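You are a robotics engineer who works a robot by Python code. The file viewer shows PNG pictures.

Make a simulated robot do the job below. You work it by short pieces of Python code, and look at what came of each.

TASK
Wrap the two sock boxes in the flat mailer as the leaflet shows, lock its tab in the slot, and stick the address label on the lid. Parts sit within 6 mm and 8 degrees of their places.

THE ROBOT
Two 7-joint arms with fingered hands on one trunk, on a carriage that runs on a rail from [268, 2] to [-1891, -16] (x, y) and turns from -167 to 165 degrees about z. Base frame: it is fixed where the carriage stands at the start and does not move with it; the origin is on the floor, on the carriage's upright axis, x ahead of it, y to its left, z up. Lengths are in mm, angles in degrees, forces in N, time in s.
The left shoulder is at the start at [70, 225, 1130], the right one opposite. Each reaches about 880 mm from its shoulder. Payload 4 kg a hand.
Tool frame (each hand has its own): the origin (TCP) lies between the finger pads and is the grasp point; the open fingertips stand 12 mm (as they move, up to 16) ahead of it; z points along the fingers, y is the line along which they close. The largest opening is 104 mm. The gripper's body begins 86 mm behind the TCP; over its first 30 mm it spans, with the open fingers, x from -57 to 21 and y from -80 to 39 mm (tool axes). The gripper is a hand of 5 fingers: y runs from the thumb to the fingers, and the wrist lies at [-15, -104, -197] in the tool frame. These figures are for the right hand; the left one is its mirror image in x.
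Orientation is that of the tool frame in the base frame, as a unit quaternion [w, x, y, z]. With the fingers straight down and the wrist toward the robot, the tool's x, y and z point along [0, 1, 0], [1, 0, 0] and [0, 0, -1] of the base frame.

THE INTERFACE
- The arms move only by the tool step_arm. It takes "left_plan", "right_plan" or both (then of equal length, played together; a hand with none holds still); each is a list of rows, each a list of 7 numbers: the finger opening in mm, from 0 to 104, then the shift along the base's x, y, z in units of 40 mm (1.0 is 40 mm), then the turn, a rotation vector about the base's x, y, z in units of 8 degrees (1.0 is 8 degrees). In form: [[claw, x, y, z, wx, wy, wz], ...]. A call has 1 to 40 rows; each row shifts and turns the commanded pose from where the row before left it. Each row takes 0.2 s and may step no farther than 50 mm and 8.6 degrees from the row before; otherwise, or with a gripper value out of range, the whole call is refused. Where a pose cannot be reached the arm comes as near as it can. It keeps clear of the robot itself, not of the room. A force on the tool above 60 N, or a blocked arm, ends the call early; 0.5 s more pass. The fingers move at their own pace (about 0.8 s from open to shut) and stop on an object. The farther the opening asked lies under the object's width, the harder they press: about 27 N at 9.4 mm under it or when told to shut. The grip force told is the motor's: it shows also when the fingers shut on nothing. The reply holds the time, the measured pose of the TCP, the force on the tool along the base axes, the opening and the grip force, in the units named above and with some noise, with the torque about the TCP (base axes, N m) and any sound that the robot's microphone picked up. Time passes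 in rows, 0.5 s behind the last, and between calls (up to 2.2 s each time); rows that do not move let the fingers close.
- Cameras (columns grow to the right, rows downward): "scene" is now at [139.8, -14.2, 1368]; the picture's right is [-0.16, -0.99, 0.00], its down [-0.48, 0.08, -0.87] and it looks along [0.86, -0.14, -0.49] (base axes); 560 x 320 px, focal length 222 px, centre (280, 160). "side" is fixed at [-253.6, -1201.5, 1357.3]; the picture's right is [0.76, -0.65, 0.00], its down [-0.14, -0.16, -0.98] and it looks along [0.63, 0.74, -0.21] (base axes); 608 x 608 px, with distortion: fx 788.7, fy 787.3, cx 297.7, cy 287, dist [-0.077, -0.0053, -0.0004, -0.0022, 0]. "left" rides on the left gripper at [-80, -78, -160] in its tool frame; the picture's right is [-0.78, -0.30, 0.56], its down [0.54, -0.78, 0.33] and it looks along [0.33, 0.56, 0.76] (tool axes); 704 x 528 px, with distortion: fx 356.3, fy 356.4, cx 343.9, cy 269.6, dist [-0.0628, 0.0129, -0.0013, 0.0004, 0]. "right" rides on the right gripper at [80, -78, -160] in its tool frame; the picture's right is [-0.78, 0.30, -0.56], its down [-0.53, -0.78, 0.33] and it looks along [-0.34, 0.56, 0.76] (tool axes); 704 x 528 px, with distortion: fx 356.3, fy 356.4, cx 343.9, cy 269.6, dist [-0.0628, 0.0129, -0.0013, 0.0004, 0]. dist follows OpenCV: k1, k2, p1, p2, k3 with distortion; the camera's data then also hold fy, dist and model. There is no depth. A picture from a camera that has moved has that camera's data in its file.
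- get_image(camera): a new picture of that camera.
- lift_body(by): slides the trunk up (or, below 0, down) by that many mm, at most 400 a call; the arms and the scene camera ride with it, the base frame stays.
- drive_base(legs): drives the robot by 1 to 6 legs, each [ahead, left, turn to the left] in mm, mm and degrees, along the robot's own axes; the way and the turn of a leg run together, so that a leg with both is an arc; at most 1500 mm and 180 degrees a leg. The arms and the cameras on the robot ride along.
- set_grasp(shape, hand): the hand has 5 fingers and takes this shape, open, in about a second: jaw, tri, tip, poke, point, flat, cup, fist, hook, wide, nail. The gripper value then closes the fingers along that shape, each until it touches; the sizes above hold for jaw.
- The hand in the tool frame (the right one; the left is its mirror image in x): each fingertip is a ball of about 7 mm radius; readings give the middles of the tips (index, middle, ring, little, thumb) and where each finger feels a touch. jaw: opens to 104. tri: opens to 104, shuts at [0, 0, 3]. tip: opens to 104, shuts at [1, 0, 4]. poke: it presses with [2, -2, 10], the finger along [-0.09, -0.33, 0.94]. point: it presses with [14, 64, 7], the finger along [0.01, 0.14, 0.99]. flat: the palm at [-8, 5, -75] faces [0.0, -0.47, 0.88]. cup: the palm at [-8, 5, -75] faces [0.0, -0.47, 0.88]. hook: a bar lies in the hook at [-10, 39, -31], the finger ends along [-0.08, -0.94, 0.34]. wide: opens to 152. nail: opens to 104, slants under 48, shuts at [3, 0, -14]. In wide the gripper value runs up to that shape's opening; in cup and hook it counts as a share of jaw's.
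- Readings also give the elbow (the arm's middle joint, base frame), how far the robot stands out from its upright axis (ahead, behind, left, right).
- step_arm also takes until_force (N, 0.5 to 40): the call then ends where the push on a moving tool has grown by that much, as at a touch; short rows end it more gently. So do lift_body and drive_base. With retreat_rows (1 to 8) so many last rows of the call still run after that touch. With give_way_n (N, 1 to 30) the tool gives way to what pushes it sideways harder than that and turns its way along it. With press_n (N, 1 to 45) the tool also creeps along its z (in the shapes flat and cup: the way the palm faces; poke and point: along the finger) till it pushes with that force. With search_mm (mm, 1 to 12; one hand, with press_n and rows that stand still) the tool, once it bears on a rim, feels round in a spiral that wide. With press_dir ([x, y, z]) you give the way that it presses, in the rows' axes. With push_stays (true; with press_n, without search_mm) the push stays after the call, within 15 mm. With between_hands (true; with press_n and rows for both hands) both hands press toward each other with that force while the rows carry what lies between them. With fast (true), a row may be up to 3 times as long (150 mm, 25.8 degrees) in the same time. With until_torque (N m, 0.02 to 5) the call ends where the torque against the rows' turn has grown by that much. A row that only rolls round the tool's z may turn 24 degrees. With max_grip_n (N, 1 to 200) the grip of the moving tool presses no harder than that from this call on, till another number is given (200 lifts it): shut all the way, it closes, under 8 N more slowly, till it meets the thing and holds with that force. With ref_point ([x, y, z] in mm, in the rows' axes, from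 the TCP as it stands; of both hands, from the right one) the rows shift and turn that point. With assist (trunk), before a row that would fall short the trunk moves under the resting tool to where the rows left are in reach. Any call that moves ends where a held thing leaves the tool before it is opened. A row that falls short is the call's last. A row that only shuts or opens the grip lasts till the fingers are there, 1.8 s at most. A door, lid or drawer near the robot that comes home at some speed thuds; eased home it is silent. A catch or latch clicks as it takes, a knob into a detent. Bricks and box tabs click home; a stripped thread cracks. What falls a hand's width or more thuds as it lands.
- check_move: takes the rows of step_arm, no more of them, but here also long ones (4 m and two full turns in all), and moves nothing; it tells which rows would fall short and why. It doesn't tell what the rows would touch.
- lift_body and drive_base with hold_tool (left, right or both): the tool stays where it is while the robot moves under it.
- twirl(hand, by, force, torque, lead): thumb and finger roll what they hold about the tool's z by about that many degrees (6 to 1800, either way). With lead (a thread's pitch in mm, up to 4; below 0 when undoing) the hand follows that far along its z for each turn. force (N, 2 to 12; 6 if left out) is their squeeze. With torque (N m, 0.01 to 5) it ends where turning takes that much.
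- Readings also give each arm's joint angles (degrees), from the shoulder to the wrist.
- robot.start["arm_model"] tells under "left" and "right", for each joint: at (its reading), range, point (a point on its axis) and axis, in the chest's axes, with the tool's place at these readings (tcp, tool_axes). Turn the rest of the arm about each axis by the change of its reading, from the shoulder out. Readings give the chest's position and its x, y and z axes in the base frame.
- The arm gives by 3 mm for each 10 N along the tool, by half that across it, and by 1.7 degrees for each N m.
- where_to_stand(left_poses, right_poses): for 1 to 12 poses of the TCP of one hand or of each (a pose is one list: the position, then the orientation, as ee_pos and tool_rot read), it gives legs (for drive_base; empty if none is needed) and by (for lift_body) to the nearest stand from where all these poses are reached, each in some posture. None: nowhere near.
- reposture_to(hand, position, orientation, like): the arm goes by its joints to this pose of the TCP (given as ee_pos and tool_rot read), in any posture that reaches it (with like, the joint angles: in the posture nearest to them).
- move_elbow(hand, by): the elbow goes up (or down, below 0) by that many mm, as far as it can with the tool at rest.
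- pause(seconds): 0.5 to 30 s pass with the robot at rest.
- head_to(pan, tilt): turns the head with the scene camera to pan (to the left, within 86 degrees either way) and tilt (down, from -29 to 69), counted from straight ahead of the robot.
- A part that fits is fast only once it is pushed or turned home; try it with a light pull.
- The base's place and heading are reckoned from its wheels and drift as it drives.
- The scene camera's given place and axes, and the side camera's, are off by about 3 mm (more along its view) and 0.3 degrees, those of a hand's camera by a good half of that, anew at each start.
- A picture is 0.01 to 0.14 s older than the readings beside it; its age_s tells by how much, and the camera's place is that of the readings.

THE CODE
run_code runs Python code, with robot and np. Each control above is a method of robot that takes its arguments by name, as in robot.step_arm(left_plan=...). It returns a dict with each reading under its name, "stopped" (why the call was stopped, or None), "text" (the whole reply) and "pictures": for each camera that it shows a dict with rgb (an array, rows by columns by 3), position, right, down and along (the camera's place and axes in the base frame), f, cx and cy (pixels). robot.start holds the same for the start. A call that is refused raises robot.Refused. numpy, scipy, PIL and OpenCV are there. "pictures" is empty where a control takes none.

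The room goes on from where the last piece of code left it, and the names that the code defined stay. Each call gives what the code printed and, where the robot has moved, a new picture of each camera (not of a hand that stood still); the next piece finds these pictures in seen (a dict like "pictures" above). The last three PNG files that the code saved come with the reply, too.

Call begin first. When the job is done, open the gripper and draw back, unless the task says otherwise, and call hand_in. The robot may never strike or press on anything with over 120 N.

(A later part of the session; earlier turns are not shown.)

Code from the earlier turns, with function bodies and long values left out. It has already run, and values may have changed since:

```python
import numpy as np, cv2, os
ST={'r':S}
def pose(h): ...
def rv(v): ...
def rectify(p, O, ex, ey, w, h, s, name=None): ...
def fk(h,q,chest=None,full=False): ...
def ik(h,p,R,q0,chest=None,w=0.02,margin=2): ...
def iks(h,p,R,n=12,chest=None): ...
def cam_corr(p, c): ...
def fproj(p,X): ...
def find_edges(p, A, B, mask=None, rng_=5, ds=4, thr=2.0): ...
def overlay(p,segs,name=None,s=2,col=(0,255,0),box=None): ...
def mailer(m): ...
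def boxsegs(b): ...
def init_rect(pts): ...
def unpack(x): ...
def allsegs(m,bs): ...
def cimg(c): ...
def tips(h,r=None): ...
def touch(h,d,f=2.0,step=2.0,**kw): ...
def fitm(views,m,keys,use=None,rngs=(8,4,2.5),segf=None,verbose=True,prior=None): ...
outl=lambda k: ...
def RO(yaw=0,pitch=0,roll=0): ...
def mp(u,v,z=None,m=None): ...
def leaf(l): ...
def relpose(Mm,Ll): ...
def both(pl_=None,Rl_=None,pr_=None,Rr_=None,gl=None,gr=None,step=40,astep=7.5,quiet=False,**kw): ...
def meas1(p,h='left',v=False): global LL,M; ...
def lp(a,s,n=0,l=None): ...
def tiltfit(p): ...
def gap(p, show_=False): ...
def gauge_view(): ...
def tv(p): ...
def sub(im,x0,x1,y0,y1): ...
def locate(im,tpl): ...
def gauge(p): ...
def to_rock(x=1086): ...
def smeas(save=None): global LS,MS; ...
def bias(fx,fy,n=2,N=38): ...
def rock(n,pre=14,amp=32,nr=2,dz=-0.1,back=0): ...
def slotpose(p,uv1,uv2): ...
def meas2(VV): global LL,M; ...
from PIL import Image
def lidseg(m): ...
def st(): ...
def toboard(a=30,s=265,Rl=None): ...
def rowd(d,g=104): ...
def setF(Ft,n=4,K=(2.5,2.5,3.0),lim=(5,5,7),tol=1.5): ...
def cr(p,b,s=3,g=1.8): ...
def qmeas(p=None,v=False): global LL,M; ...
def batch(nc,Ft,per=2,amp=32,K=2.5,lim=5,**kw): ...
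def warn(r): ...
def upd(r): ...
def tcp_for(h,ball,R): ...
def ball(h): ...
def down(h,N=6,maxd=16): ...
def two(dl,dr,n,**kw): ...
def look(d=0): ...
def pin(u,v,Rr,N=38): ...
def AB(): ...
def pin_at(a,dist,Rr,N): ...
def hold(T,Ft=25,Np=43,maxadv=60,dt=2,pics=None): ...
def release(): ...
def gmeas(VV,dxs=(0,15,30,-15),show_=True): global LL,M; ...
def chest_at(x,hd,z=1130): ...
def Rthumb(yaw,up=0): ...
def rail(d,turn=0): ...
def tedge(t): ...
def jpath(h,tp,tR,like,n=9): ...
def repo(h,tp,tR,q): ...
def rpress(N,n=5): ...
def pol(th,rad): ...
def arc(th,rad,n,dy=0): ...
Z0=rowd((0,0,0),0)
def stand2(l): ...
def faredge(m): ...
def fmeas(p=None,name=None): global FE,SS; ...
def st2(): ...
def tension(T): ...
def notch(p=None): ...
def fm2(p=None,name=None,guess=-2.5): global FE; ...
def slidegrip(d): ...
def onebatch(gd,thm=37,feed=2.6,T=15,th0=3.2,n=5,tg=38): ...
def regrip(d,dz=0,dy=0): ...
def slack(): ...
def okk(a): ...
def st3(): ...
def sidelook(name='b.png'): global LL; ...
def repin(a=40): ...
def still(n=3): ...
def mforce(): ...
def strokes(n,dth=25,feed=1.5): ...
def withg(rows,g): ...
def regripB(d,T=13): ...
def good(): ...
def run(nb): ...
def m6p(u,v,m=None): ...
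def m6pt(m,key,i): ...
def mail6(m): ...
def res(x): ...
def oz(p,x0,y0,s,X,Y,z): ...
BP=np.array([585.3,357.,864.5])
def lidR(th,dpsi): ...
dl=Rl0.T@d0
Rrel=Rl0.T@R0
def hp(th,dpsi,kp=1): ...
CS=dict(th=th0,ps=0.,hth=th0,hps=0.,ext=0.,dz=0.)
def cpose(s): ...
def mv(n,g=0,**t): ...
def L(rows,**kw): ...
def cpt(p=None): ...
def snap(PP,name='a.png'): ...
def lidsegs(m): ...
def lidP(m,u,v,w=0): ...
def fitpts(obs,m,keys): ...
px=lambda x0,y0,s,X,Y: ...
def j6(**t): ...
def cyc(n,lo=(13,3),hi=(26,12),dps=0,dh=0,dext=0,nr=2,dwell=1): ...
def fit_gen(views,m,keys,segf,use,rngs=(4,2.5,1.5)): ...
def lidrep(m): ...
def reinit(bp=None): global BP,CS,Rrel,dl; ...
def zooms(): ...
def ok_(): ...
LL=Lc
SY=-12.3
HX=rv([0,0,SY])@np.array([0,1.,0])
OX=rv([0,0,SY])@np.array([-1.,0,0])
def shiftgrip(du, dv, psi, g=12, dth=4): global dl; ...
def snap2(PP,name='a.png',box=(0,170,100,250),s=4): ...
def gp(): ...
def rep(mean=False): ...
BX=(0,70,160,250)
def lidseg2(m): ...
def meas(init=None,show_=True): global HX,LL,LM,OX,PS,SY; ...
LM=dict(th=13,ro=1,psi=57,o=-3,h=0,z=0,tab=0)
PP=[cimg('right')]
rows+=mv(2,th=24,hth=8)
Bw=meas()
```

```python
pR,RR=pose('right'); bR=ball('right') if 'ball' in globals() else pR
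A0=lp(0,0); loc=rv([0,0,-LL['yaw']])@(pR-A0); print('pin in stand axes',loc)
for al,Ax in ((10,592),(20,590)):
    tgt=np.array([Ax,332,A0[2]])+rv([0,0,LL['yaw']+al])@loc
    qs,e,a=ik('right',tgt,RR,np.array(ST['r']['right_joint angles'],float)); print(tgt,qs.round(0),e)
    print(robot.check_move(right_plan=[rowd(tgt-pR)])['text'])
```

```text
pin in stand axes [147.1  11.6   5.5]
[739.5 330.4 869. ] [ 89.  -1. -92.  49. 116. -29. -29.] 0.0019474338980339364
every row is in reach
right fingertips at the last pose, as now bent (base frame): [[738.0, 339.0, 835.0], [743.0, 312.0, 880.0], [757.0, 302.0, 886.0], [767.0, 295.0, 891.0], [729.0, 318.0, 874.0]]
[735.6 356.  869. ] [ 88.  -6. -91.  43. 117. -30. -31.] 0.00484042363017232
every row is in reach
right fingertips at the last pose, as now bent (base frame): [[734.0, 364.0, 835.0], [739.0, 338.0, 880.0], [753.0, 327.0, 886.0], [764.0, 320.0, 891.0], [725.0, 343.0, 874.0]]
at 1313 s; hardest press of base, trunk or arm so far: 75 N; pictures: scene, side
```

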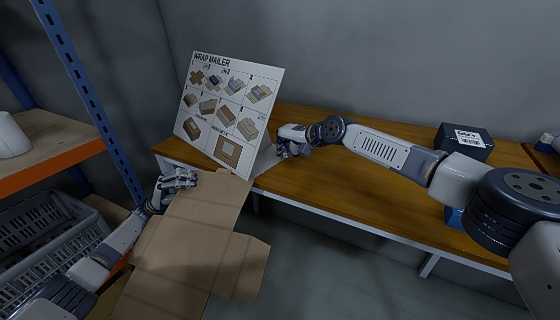

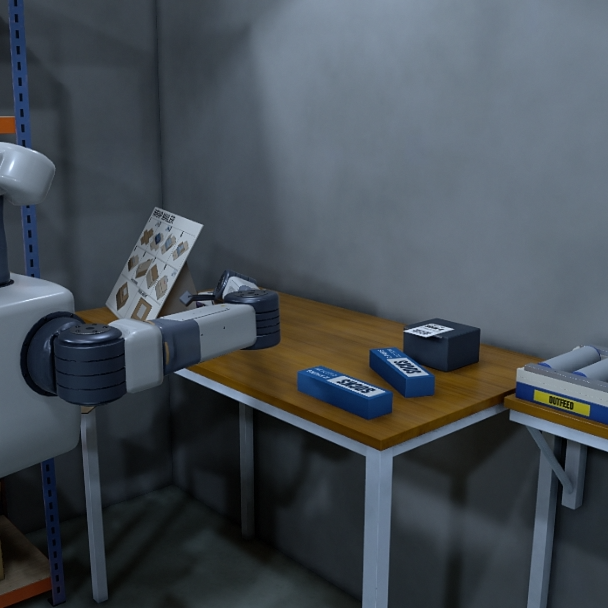

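```python
def assembly(al,dA,n=8,hf=0.4):
    # rigid turn by al about the stand's corner A plus a shift dA; the left hand turns by the share hf
    global BP,SY,HX,OX,dl,Rrel,LL,LM
    A0=lp(0,0); pl,Rl=cpose(CS); pR=pose('right')[0]+[0,6,0]; dA=np.array([*dA,0.])
    T=lambda p,f:A0+f*dA+rv([0,0,al*f])@(p-A0)
    rl=[];rr=[]
    for i in range(n):
        a,b=i/n,(i+1)/n
        w=rowd(T(pl,b)-T(pl,a),0); w[6]=al*hf/n/8; rl.append(w); rr.append(rowd(T(pR,b)-T(pR,a)))
    r=upd(robot.step_arm(left_plan=rl+[Z0]*2,right_plan=rr+[rowd((0,0,0))]*2))
    Rn=rv([0,0,al*hf])@Rl; BP=T(BP,1); SY+=al; HX=rv([0,0,SY])@np.array([0,1.,0]); OX=rv([0,0,SY])@np.array([-1.,0,0]); dl=rv([0,0,al])@dl
    Rrel=lidR(CS['hth'],CS['hps']).T@Rn
    LL={**LL,'x':LL['x']+dA[0],'y':LL['y']+dA[1],'yaw':LL['yaw']+al}
    rep(True); return r
def rebase(Bw):
    # put the hinge model on the measured stand; the commanded pose stays
    global BP,SY,HX,OX,dl,Rrel,LM,CS
    p,R=cpose(CS); O=lidP(LM,51.6,0); ya=SY-LM['psi']
    BP=np.array([Bw[0],Bw[1],864.5]); SY=LL['yaw']; HX=rv([0,0,SY])@np.array([0,1.,0]); OX=rv([0,0,SY])@np.array([-1.,0,0])
    LM={**LM,'psi':SY-ya,'o':(O-BP)@OX,'h':(O-BP)@HX}
    d=p-BP; th=np.degrees(np.arctan2(-d[2],d@OX)); CS=dict(th=th,ps=0.,hth=CS['hth'],hps=0.,ext=0.,dz=0.); dl=lidR(th,0).T@d; Rrel=lidR(CS['hth'],0).T@R
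rebase(Bw); print(CS,dl)
rpress(31,2)
assembly(10,(-5,-8)); Bw=meas()
```

```text
{'th': np.float64(22.184400273017797), 'ps': 0.0, 'hth': 8, 'hps': 0.0, 'ext': 0.0, 'dz': 0.0} [-72.4 107.1   0. ]
  t1319.0 None th 14.9 r 91.9 l 85.5 cy 6.5 | pull 2.5 lat -4.4 S 12.7 Mcw -0.62 Tq[0.1, -0.25, 0.15] | R[738.2, 321.2, 871.2] F[2.0, -14.0, 36.4] | j6 91 gf 28
  stand 590.9 321.8 -4.9 | lid th 13.6 ro 1.0 psi_rel 64.7 tab 22 | d 23.7 aB 55.6 uB 37.7 B [595.7 377.2 863.5] | grip [-67. -53.   1.] | n 143
at 1319 s; hardest press of base, trunk or arm so far: 75 N; pictures: scene, right, left, side, m.png
```

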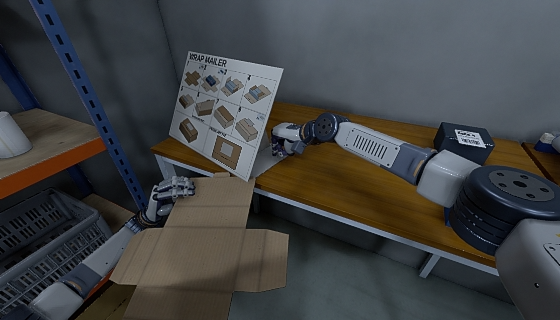

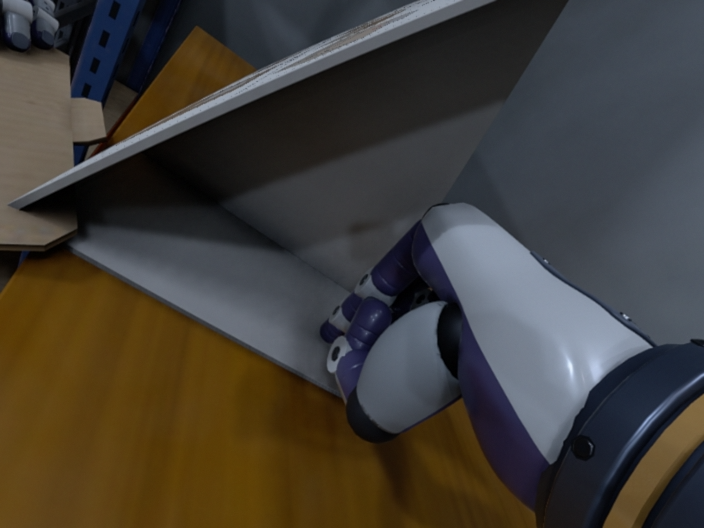

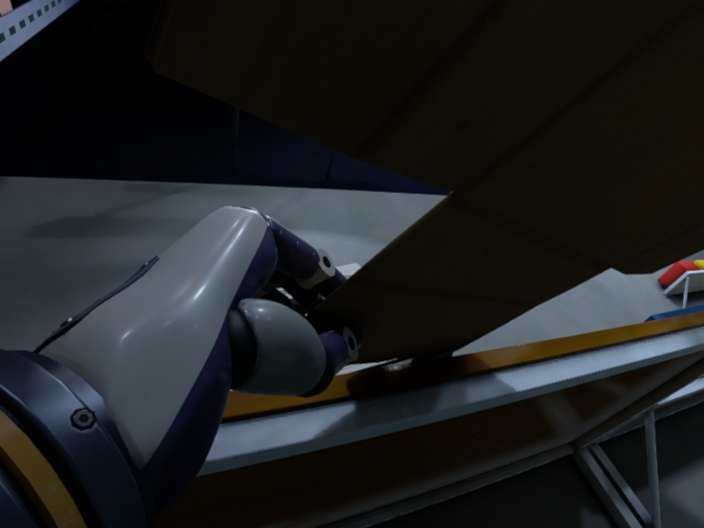

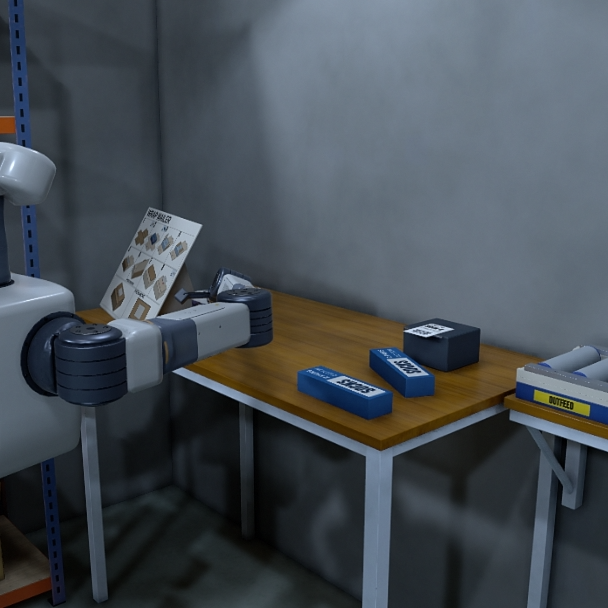

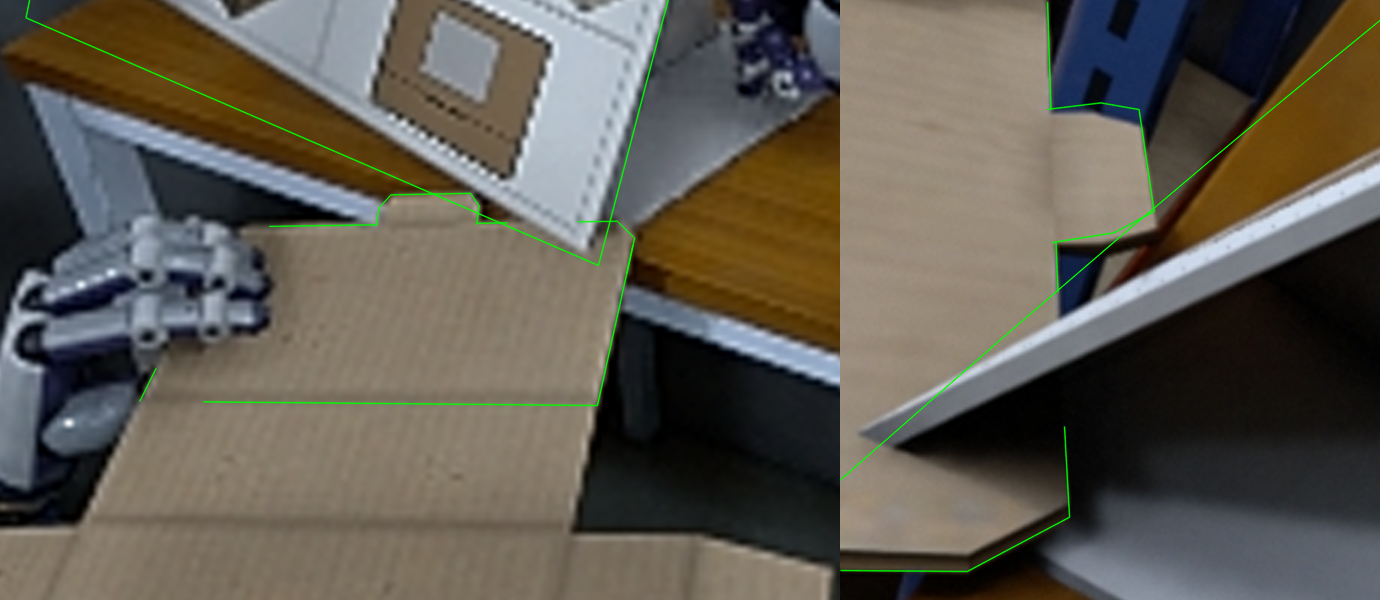

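```python
def standfit():
    global LL
    V=[('scene',cimg('scene')),('side',cimg('side'))]; best=None
    for dy in (0,-5,5,-10,10):
        Lc=fitm(V,{**LL,'yaw':LL['yaw']+dy},['x','y','yaw'],segf=leaf,rngs=(8,5,3,2),verbose=False)
        sc=sum(len(find_edges(p,A,B,None,1.5,ds=5,thr=4)[0]) for h,p in V for A,B in leaf(Lc).values())
        if best is None or sc>best[0]: best=(sc,Lc)
    LL=best[1]
standfit(); Bw=meas(); rebase(Bw); print(CS,dl); rep(); print(ST['r']['right_touch'],ST['r']['right_fingertips'][0])
```

```text
stand 593.4 332.8 -13.1 | lid th 13.3 ro 1.4 psi_rel 56.7 tab 22 | d 17.7 aB 32.2 uB 51.6 B [600.7 364.2 863.5] | grip [-67. -53.   2.] | n 147
{'th': np.float64(18.814783305341315), 'ps': 0.0, 'hth': 8, 'hps': 0.0, 'ext': 0.0, 'dz': 0.0} [-95.9  93.2  -0. ]
  t1319.0 None th 12.5 r 109.4 l 70.3 cy 6.5 | pull -0.1 lat -3.2 S 11.7 Mcw -0.34 Tq[0.1, -0.25, 0.15] | R[738.2, 321.2, 871.2] F[2.0, -14.0, 36.4] | j6 91 gf 28
[[5.3, 3.1, 10.1], None, None, None, None] [2.3, -0.1, 3.3]
at 1319 s; hardest press of base, trunk or arm so far: 75 N; pictures: m.png
```

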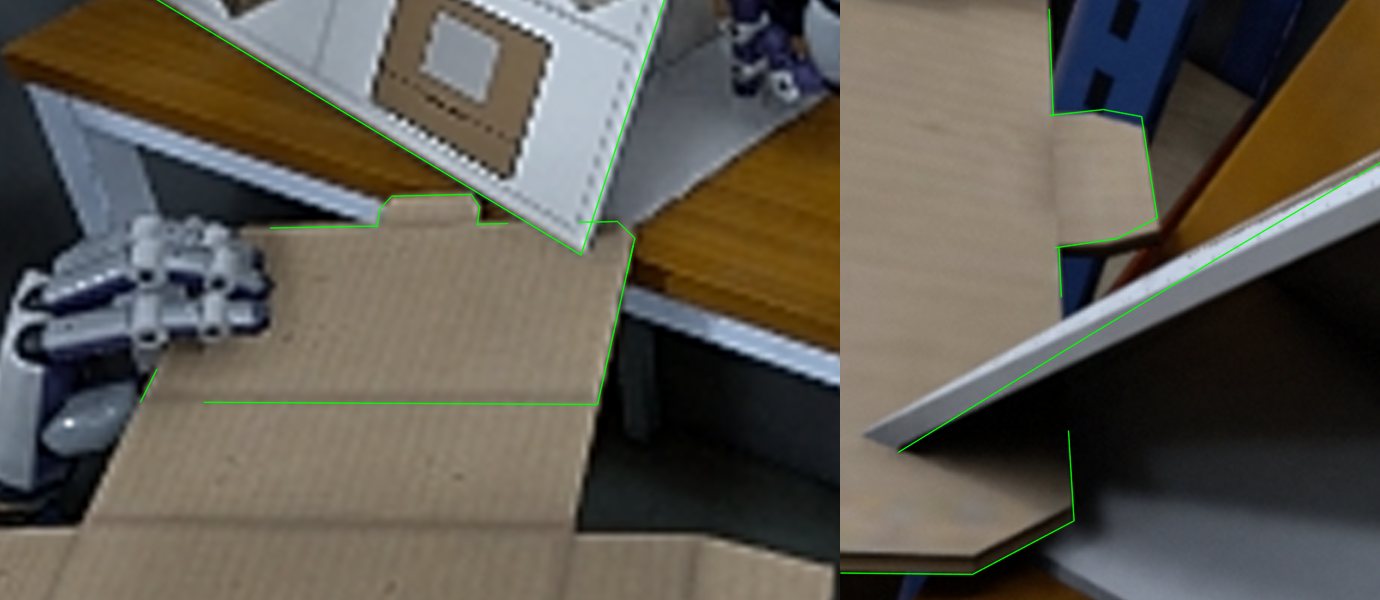

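```python
def LR(rows,dR,**kw):
    n=len(rows); rr=[rowd(np.array([*dR,0.])/n)]*n
    r=upd(robot.step_arm(left_plan=rows+[Z0]*2,right_plan=rr+[rowd((0,0,0))]*2,**kw)); rep(True); return r
LO2,HI2=(22,8),(36,15)
LR(cyc(4,LO2,HI2,dps=6,dh=3),(-1,10))
LM['psi']+=6; LL['yaw']+=3; standfit(); Bw=meas(); print(ST['r']['right_touch'],ST['r']['right_joint angles'])
```

```text
t1324.7 None th 14.3 r 103.0 l 80.7 cy 8.2 | pull -0.7 lat -1.0 S 16.7 Mcw -0.05 Tq[0.02, -0.38, 0.06] | R[738.7, 331.3, 869.4] F[2.6, -12.3, 35.5] | j6 97 gf 28
  stand 596.4 336.6 -12.9 | lid th 16.3 ro -0.3 psi_rel 60.3 tab 19 | d 15.2 aB 30.7 uB 52.1 B [603.2 366.5 863.5] | grip [-68. -52.   2.] | n 141
[[3.6, 6.4, 9.8], None, None, None, None] [88.9, -1.2, -92.2, 49.0, 114.7, -29.8, -28.0]
at 1325 s; hardest press of base, trunk or arm so far: 75 N; pictures: scene, right, left, side, m.png
```

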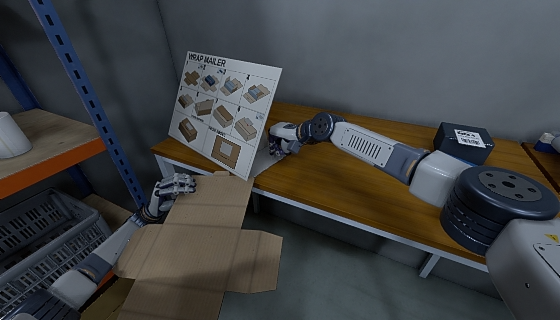

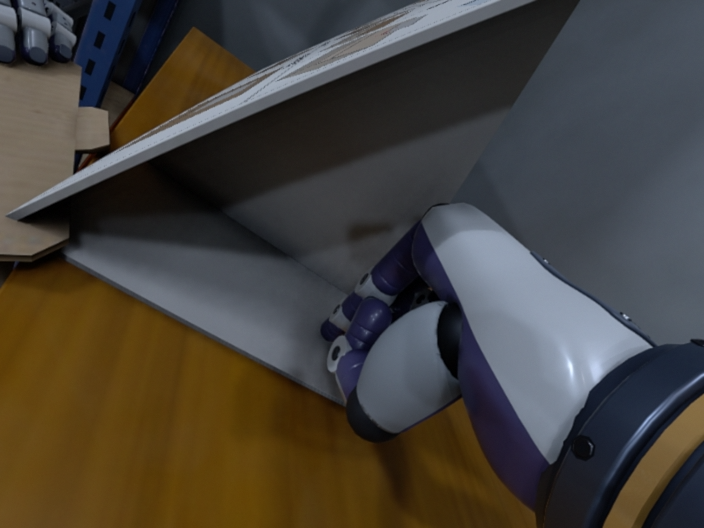

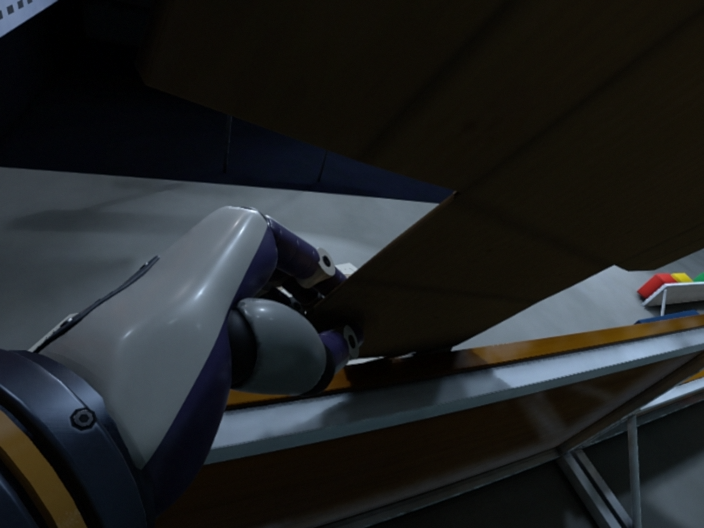

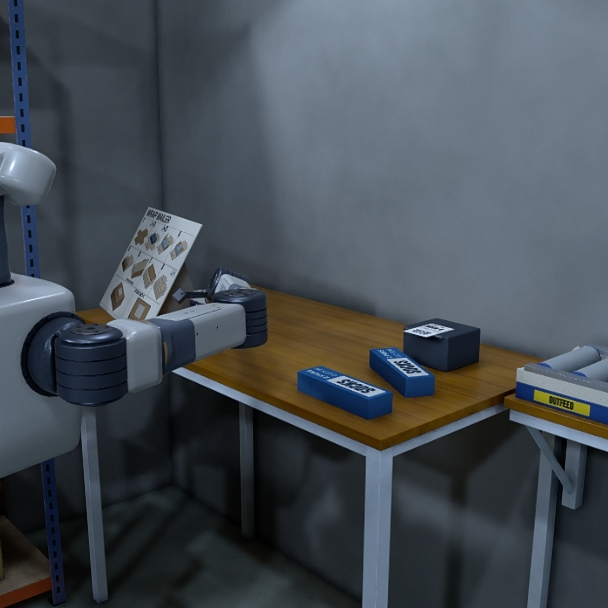

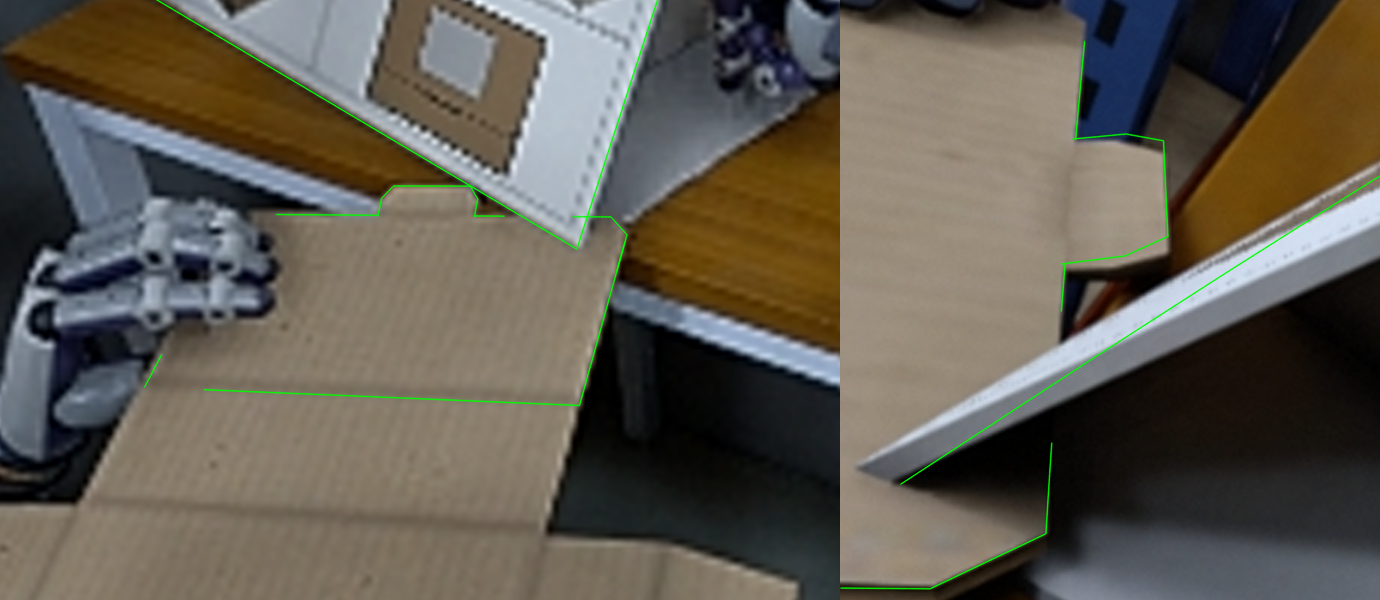

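```python
rebase(Bw); print(CS,dl)
def swing(al,dP,n=6,up=20):
    global BP,SY,HX,OX,dl,Rrel,LL
    th_,h_=CS['th'],CS['hth']
    rl=mv(2,th=8.5,hth=3)+[Z0]; rr=[rowd((0,-3,0)),rowd((0,-2,up/2)),rowd((0,0,up/2))]
    P=pose('right')[0]+[0,6,0]; P[2]=864; dP=np.array([*dP,0.]); pl,Rl=cpose(CS); T=lambda p,f:P+f*dP+rv([0,0,al*f])@(p-P)
    for i in range(n):
        w=rowd(T(pl,(i+1)/n)-T(pl,i/n),0); w[6]=al/n/8; rl.append(w); rr.append(rowd(dP/n))
    Rn=rv([0,0,al])@Rl; BP=T(BP,1); SY+=al; HX=rv([0,0,SY])@np.array([0,1.,0]); OX=rv([0,0,SY])@np.array([-1.,0,0]); dl=rv([0,0,al])@dl; Rrel=lidR(CS['hth'],CS['hps']).T@Rn
    A1=T(lp(0,0),1); LL={**LL,'x':A1[0],'y':A1[1],'yaw':LL['yaw']+al}
    rl+=[Z0]+mv(2,th=th_-2,hth=h_)+[Z0]*2; rr+=[rowd((0,0,-up/2))]*2+[rowd((0,0,0))]*3
    r=upd(robot.step_arm(left_plan=rl,right_plan=rr)); rep(True); return r
swing(18,(-14,0)); standfit(); Bw=meas(); print(ST['r']['right_touch'],ST['r']['right_joint angles'])
```

```text
{'th': np.float64(21.695993762880647), 'ps': 0.0, 'hth': 8, 'hps': 0.0, 'ext': 0.0, 'dz': 0.0} [-88.  100.4   0. ]
  t1328.2 None th 13.9 r 105.9 l 79.8 cy 7.0 | pull -0.4 lat -2.5 S 13.9 Mcw -0.23 Tq[0.22, -0.1, 0.16] | R[722.9, 330.8, 868.0] F[4.3, -1.6, 33.5] | j6 71 gf 27
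  stand 592.8 299.3 3.2 | lid th 11.3 ro 2.2 psi_rel 55.3 tab 35 | d 18.1 aB 31.8 uB 51.8 B [591.  331.  863.5] | grip [-69. -54.  -2.] | n 130
[[2.8, 8.9, 11.4], None, None, None, None] [90.4, 1.0, -94.9, 55.1, 112.5, -26.7, -22.4]
at 1328 s; hardest press of base, trunk or arm so far: 75 N; pictures: scene, right, left, side, m.png
```

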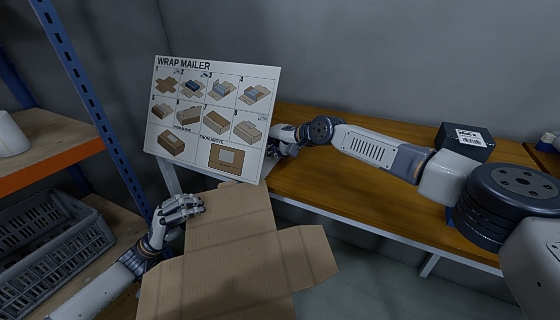

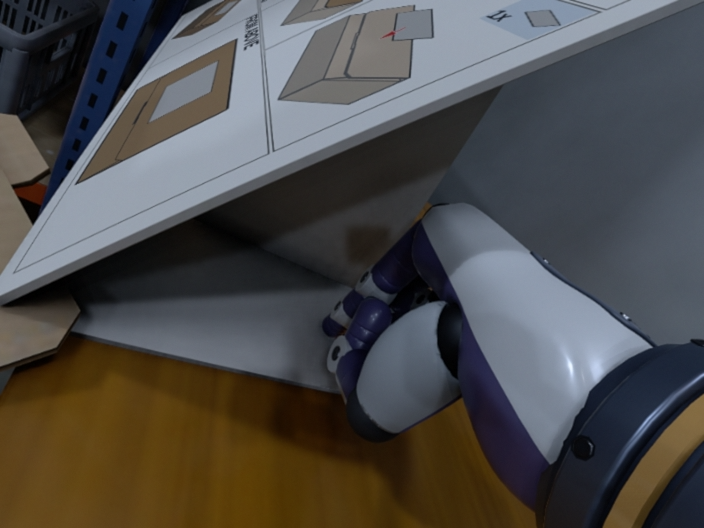

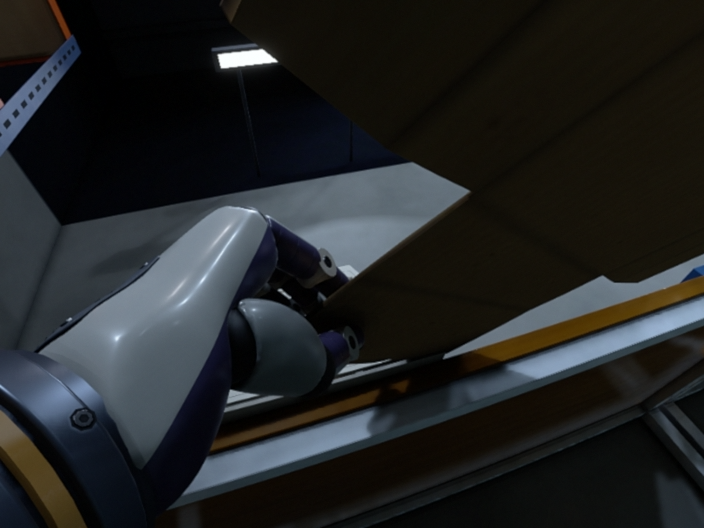

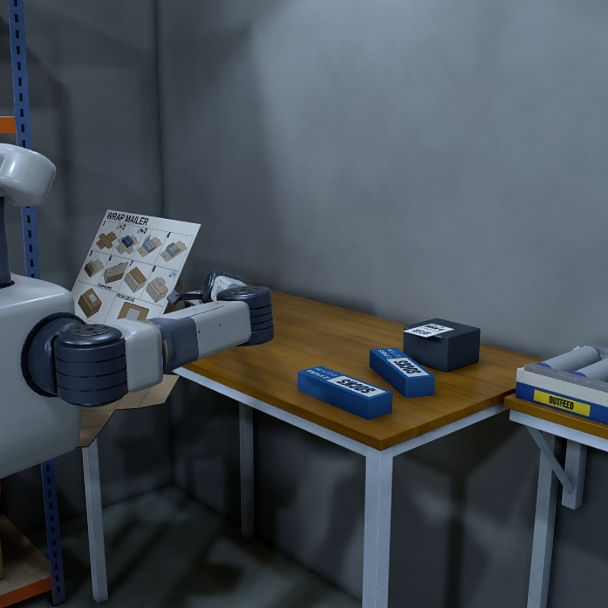

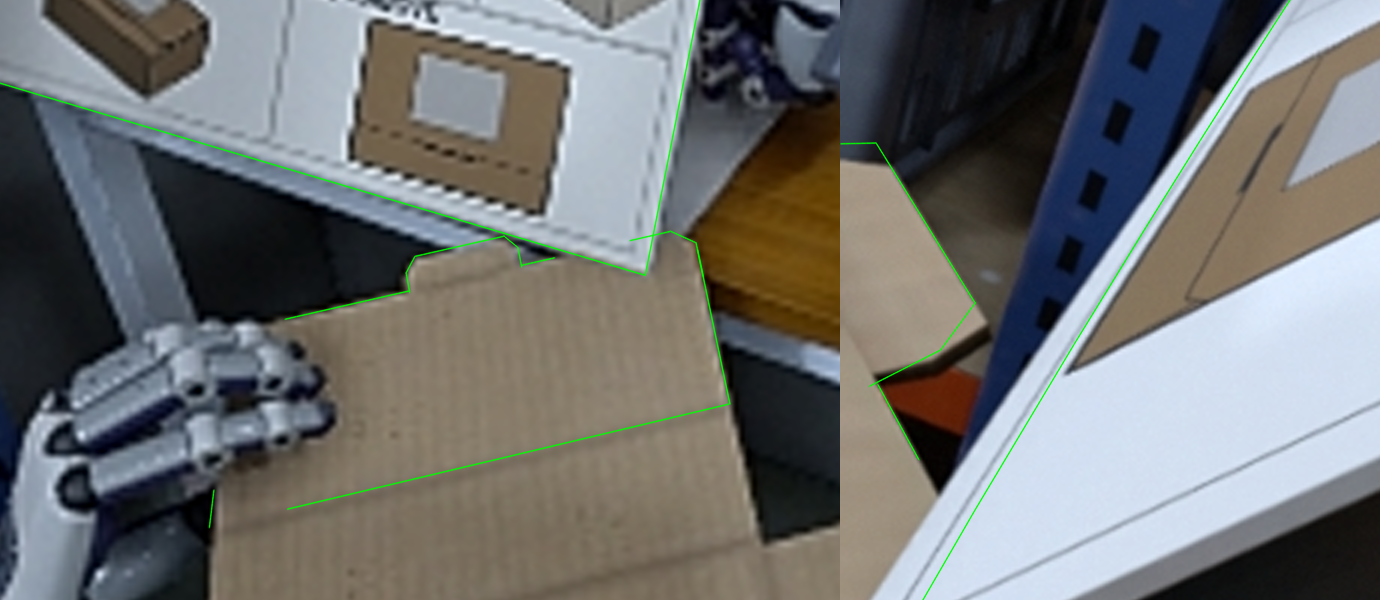

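```python
rebase(Bw); rpress(38,2)
LM['tab']=20
BX=(0,90,200,380)
def snap3(PP,name='a.png'):
    Image.fromarray(np.hstack([cr(P,BX,s=2.4,g=1.6) for P in PP])).save(name)
LO2,HI2=(21,9),(35,20)
PP=[cimg('right')]
L(cyc(3,LO2,HI2,dps=7,dh=7,dext=3)); PP.append(cimg('right'))
if ok_(): L(cyc(3,LO2,HI2,dps=5,dh=5,dext=2)); PP.append(cimg('right'))
snap3(PP); LM['psi']+=11; standfit(); Bw=meas()
```

```text
t1334.2 None th 14.2 r 102.9 l 81.5 cy 8.8 | pull 2.3 lat 3.2 S 16.6 Mcw 0.14 Tq[0.17, -0.46, -0.02] | R[725.0, 334.5, 870.6] F[7.1, 7.6, 36.9] | j6 80 gf 27
  t1338.7 None th 12.4 r 97.3 l 93.3 cy 9.5 | pull 1.3 lat 3.4 S 16.8 Mcw 0.20 Tq[0.16, -0.35, 0.01] | R[723.6, 332.8, 871.5] F[7.5, 4.7, 38.0] | j6 85 gf 27
  stand 590.6 299.8 1.3 | lid th 11.7 ro 2.8 psi_rel 65.5 tab 26 | d 10.8 aB 26.0 uB 55.4 B [590.  325.7 863.5] | grip [-72. -50.  -1.] | n 137
at 1342 s; hardest press of base, trunk or arm so far: 75 N; pictures: scene, left, side, a.png, m.png
```

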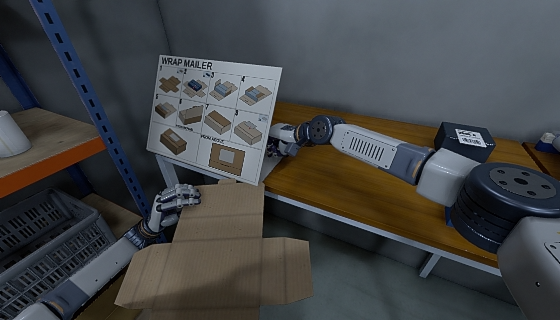

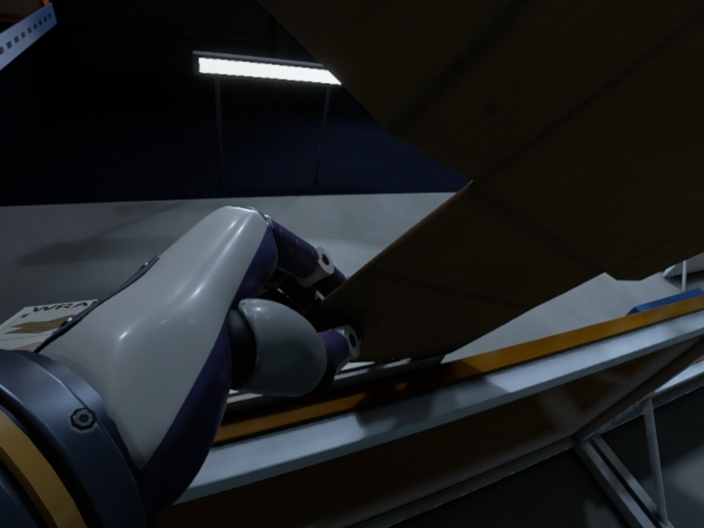

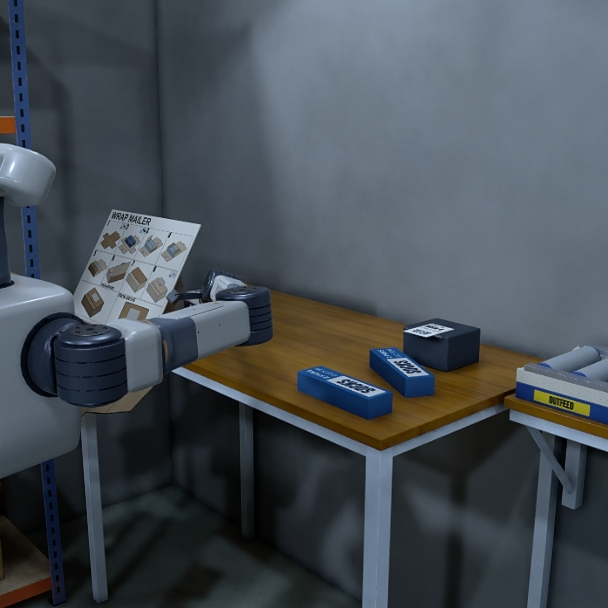

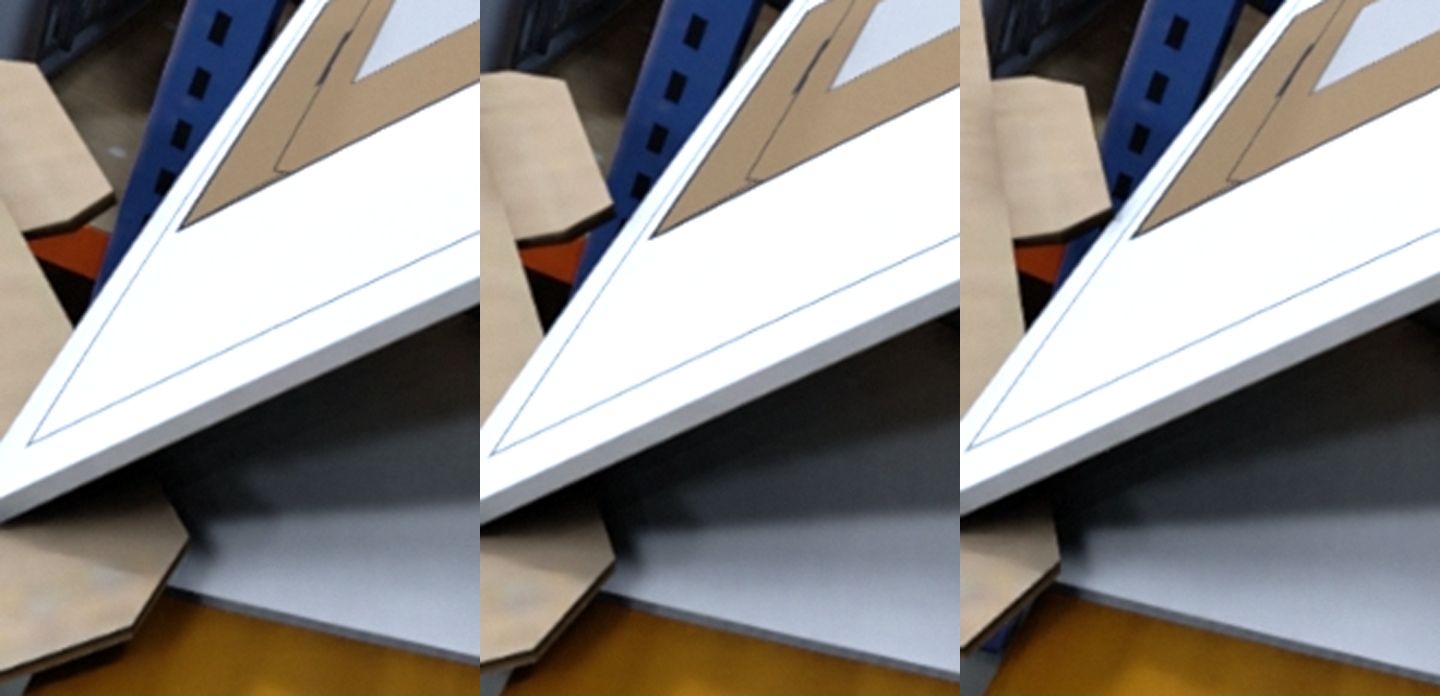

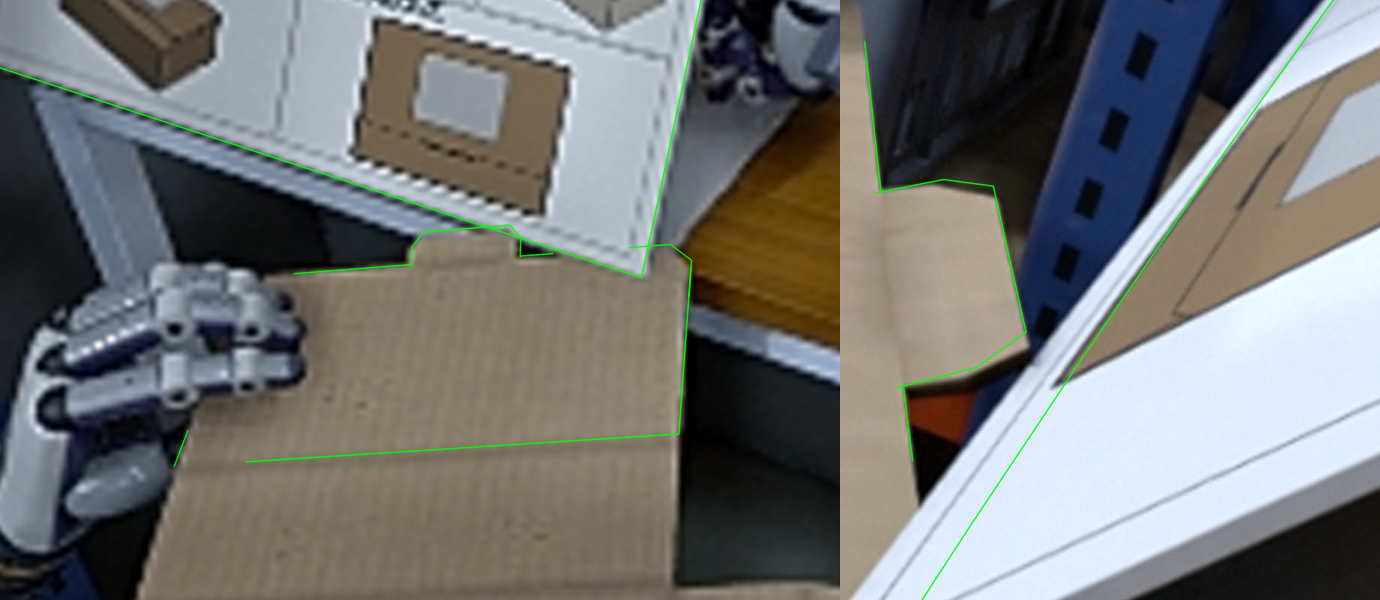

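```python
LO2,HI2=(26,12),(40,23)
print(j6(th=40,hth=23,ps=CS['ps']+12,hps=CS['hps']+9))
PP=[cimg('right')]
r=L(cyc(3,LO2,HI2,dps=5,dh=4,dext=4)); PP.append(cimg('right'))
if ok_() and rep(True)[2]>5: L(cyc(3,LO2,HI2,dps=5,dh=4,dext=3)); PP.append(cimg('right'))
snap3(PP); LM['psi']+=8; standfit(); Bw=meas()
```

```text
(array([ 27.,  39., -19.,  45.,  -2., 112.,  58.]), np.float64(0.0), np.float64(0.0))
  t1348.2 None th 14.5 r 91.9 l 103.0 cy 11.3 | pull 2.9 lat 3.3 S 18.2 Mcw 0.00 Tq[0.01, -0.21, -0.02] | R[722.8, 332.4, 871.2] F[5.1, -0.1, 39.2] | j6 93 gf 27
  t1348.2 None th 14.5 r 91.9 l 103.0 cy 11.3 | pull 2.9 lat 3.3 S 18.2 Mcw 0.00 Tq[0.01, -0.21, -0.02] | R[722.8, 332.4, 871.2] F[5.1, -0.1, 39.2] | j6 93 gf 27
  t1352.7 None th 14.4 r 85.0 l 112.8 cy 11.2 | pull 2.2 lat 2.2 S 17.1 Mcw -0.06 Tq[-0.09, -0.13, -0.05] | R[723.5, 332.2, 869.7] F[5.4, 0.6, 37.3] | j6 97 gf 27
  stand 586.1 301.3 -0.8 | lid th 16.8 ro 0.4 psi_rel 71.0 tab 25 | d 10.0 aB 30.7 uB 53.2 B [586.5 332.  863.5] | grip [-76. -49.   3.] | n 143
at 1355 s; hardest press of base, trunk or arm so far: 75 N; pictures: scene, left, side, a.png, m.png
```

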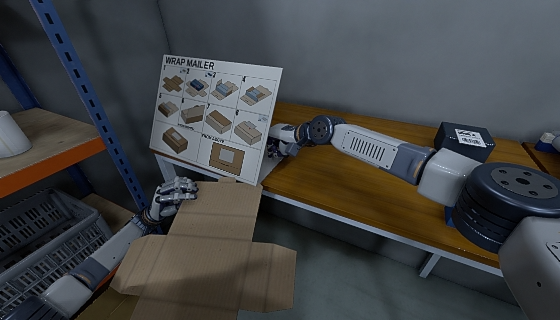

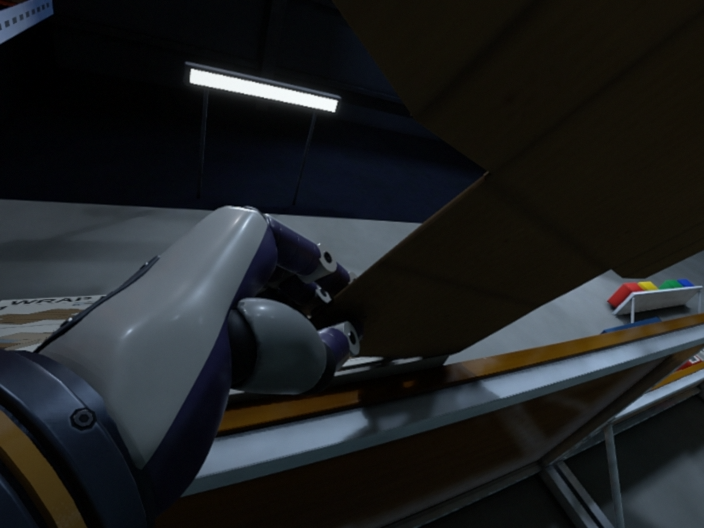

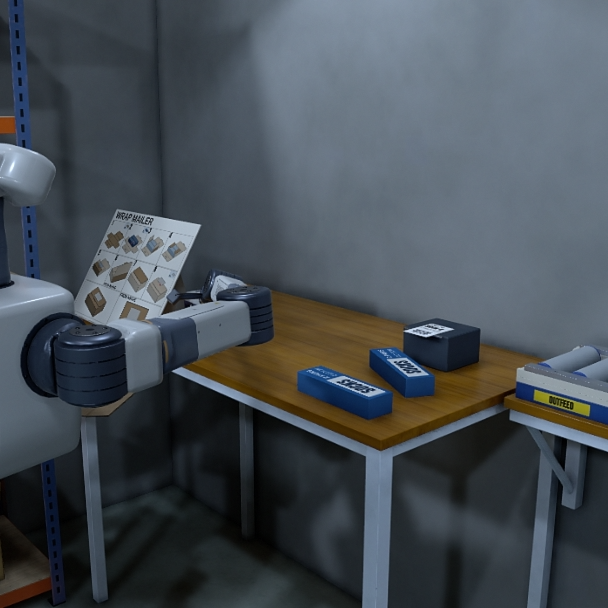

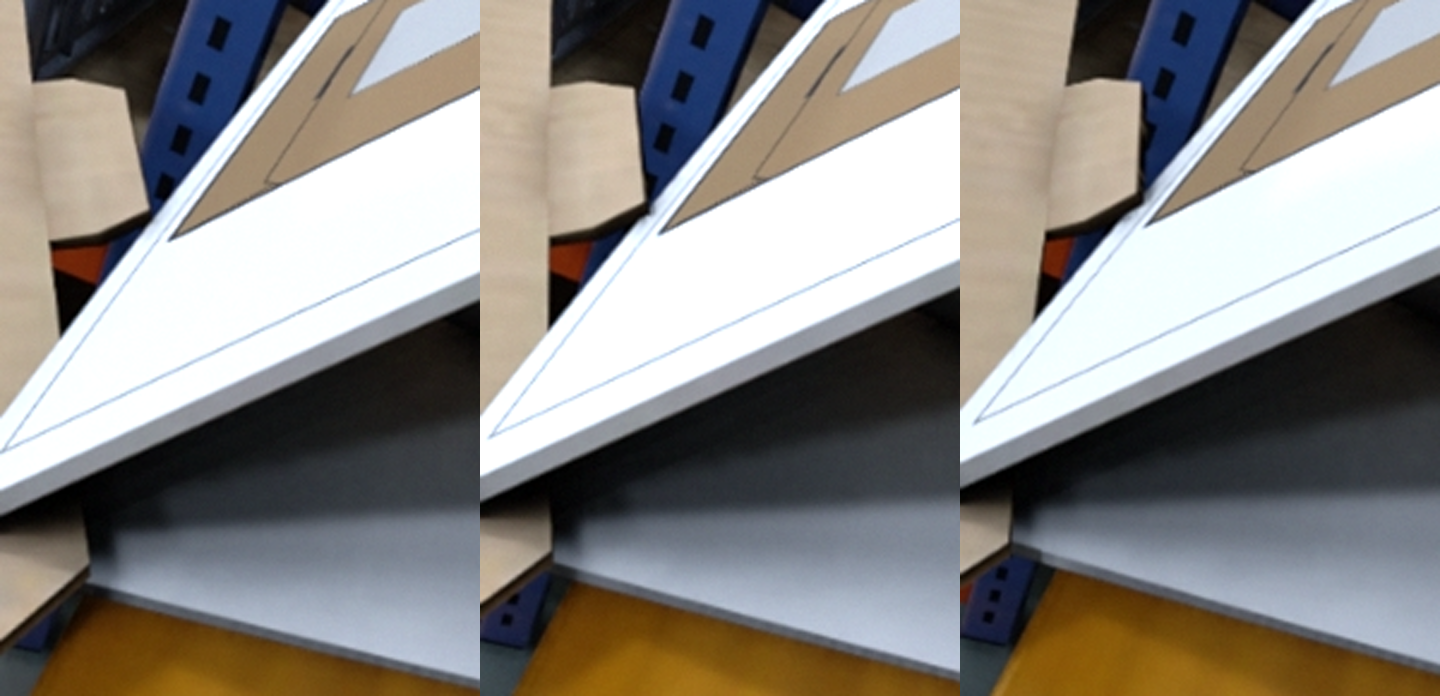

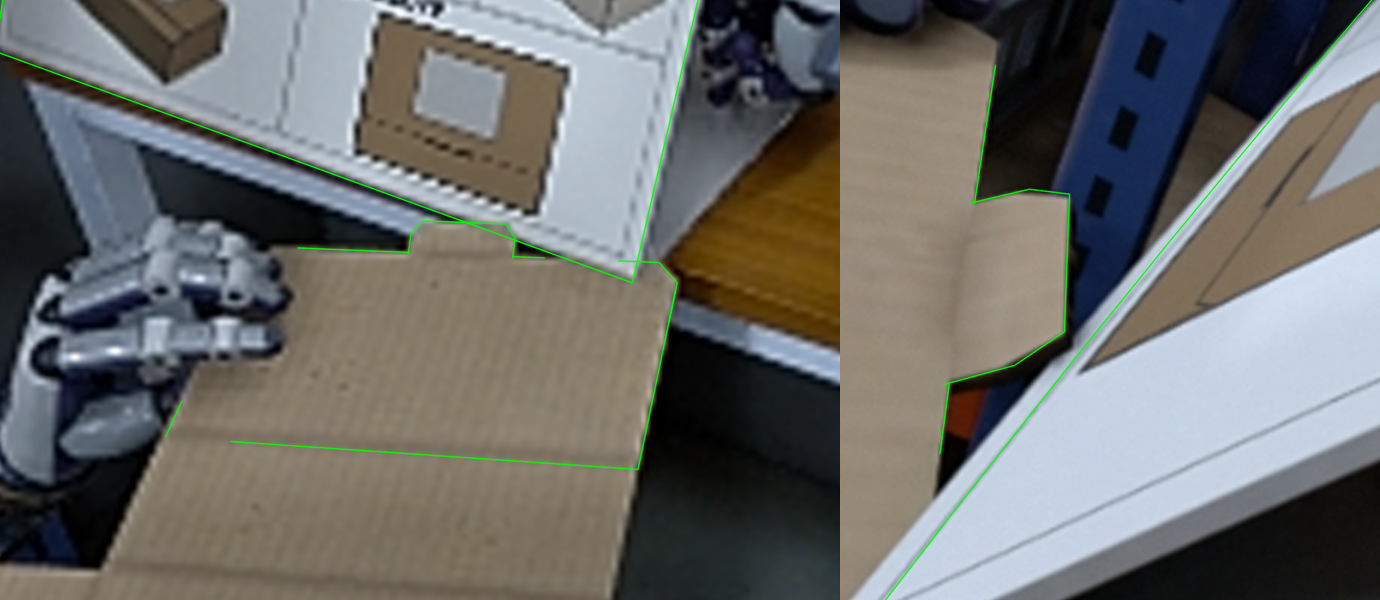

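```python
rebase(Bw); print(CS)
LO2,HI2=(CS['th']+2,11),(CS['th']+15,20)
print(j6(th=HI2[0],hth=HI2[1],ps=12,hps=4))
PP=[cimg('right')]
for k in range(2):
    r=L(cyc(3,LO2,HI2,dps=5,dh=1.5,dext=1.5)); PP.append(cimg('right'))
    if not(ok_() and abs(r['left_mean force'][2])>5): break
snap3(PP); LM['psi']+=8; standfit(); Bw=meas()
```

```text
{'th': np.float64(25.06279725662918), 'ps': 0.0, 'hth': 12, 'hps': 0.0, 'ext': 0.0, 'dz': 0.0}
(array([ 33.,  40., -24.,  40.,  -0., 113.,  63.]), np.float64(2.4), np.float64(1.3))
  t1361.8 None th 17.0 r 77.5 l 116.1 cy 9.5 | pull 0.7 lat 1.3 S 12.6 Mcw 0.02 Tq[-0.26, -0.24, -0.05] | R[717.2, 331.5, 869.9] F[-3.2, -3.9, 38.9] | j6 100 gf 27
  t1366.2 None th 18.8 r 71.0 l 124.5 cy 8.6 | pull -0.0 lat -0.7 S 8.0 Mcw -0.05 Tq[-0.25, -0.22, -0.04] | R[719.7, 330.0, 870.1] F[-2.8, -7.6, 38.0] | j6 102 gf 27
  stand 594.5 311.5 -2.2 | lid th 14.0 ro 2.8 psi_rel 72.6 tab 23 | d 4.1 aB 13.7 uB 63.8 B [595.  325.1 863.5] | grip [-84. -40.  -2.] | n 134
at 1369 s; hardest press of base, trunk or arm so far: 75 N; pictures: scene, left, side, a.png, m.png
```

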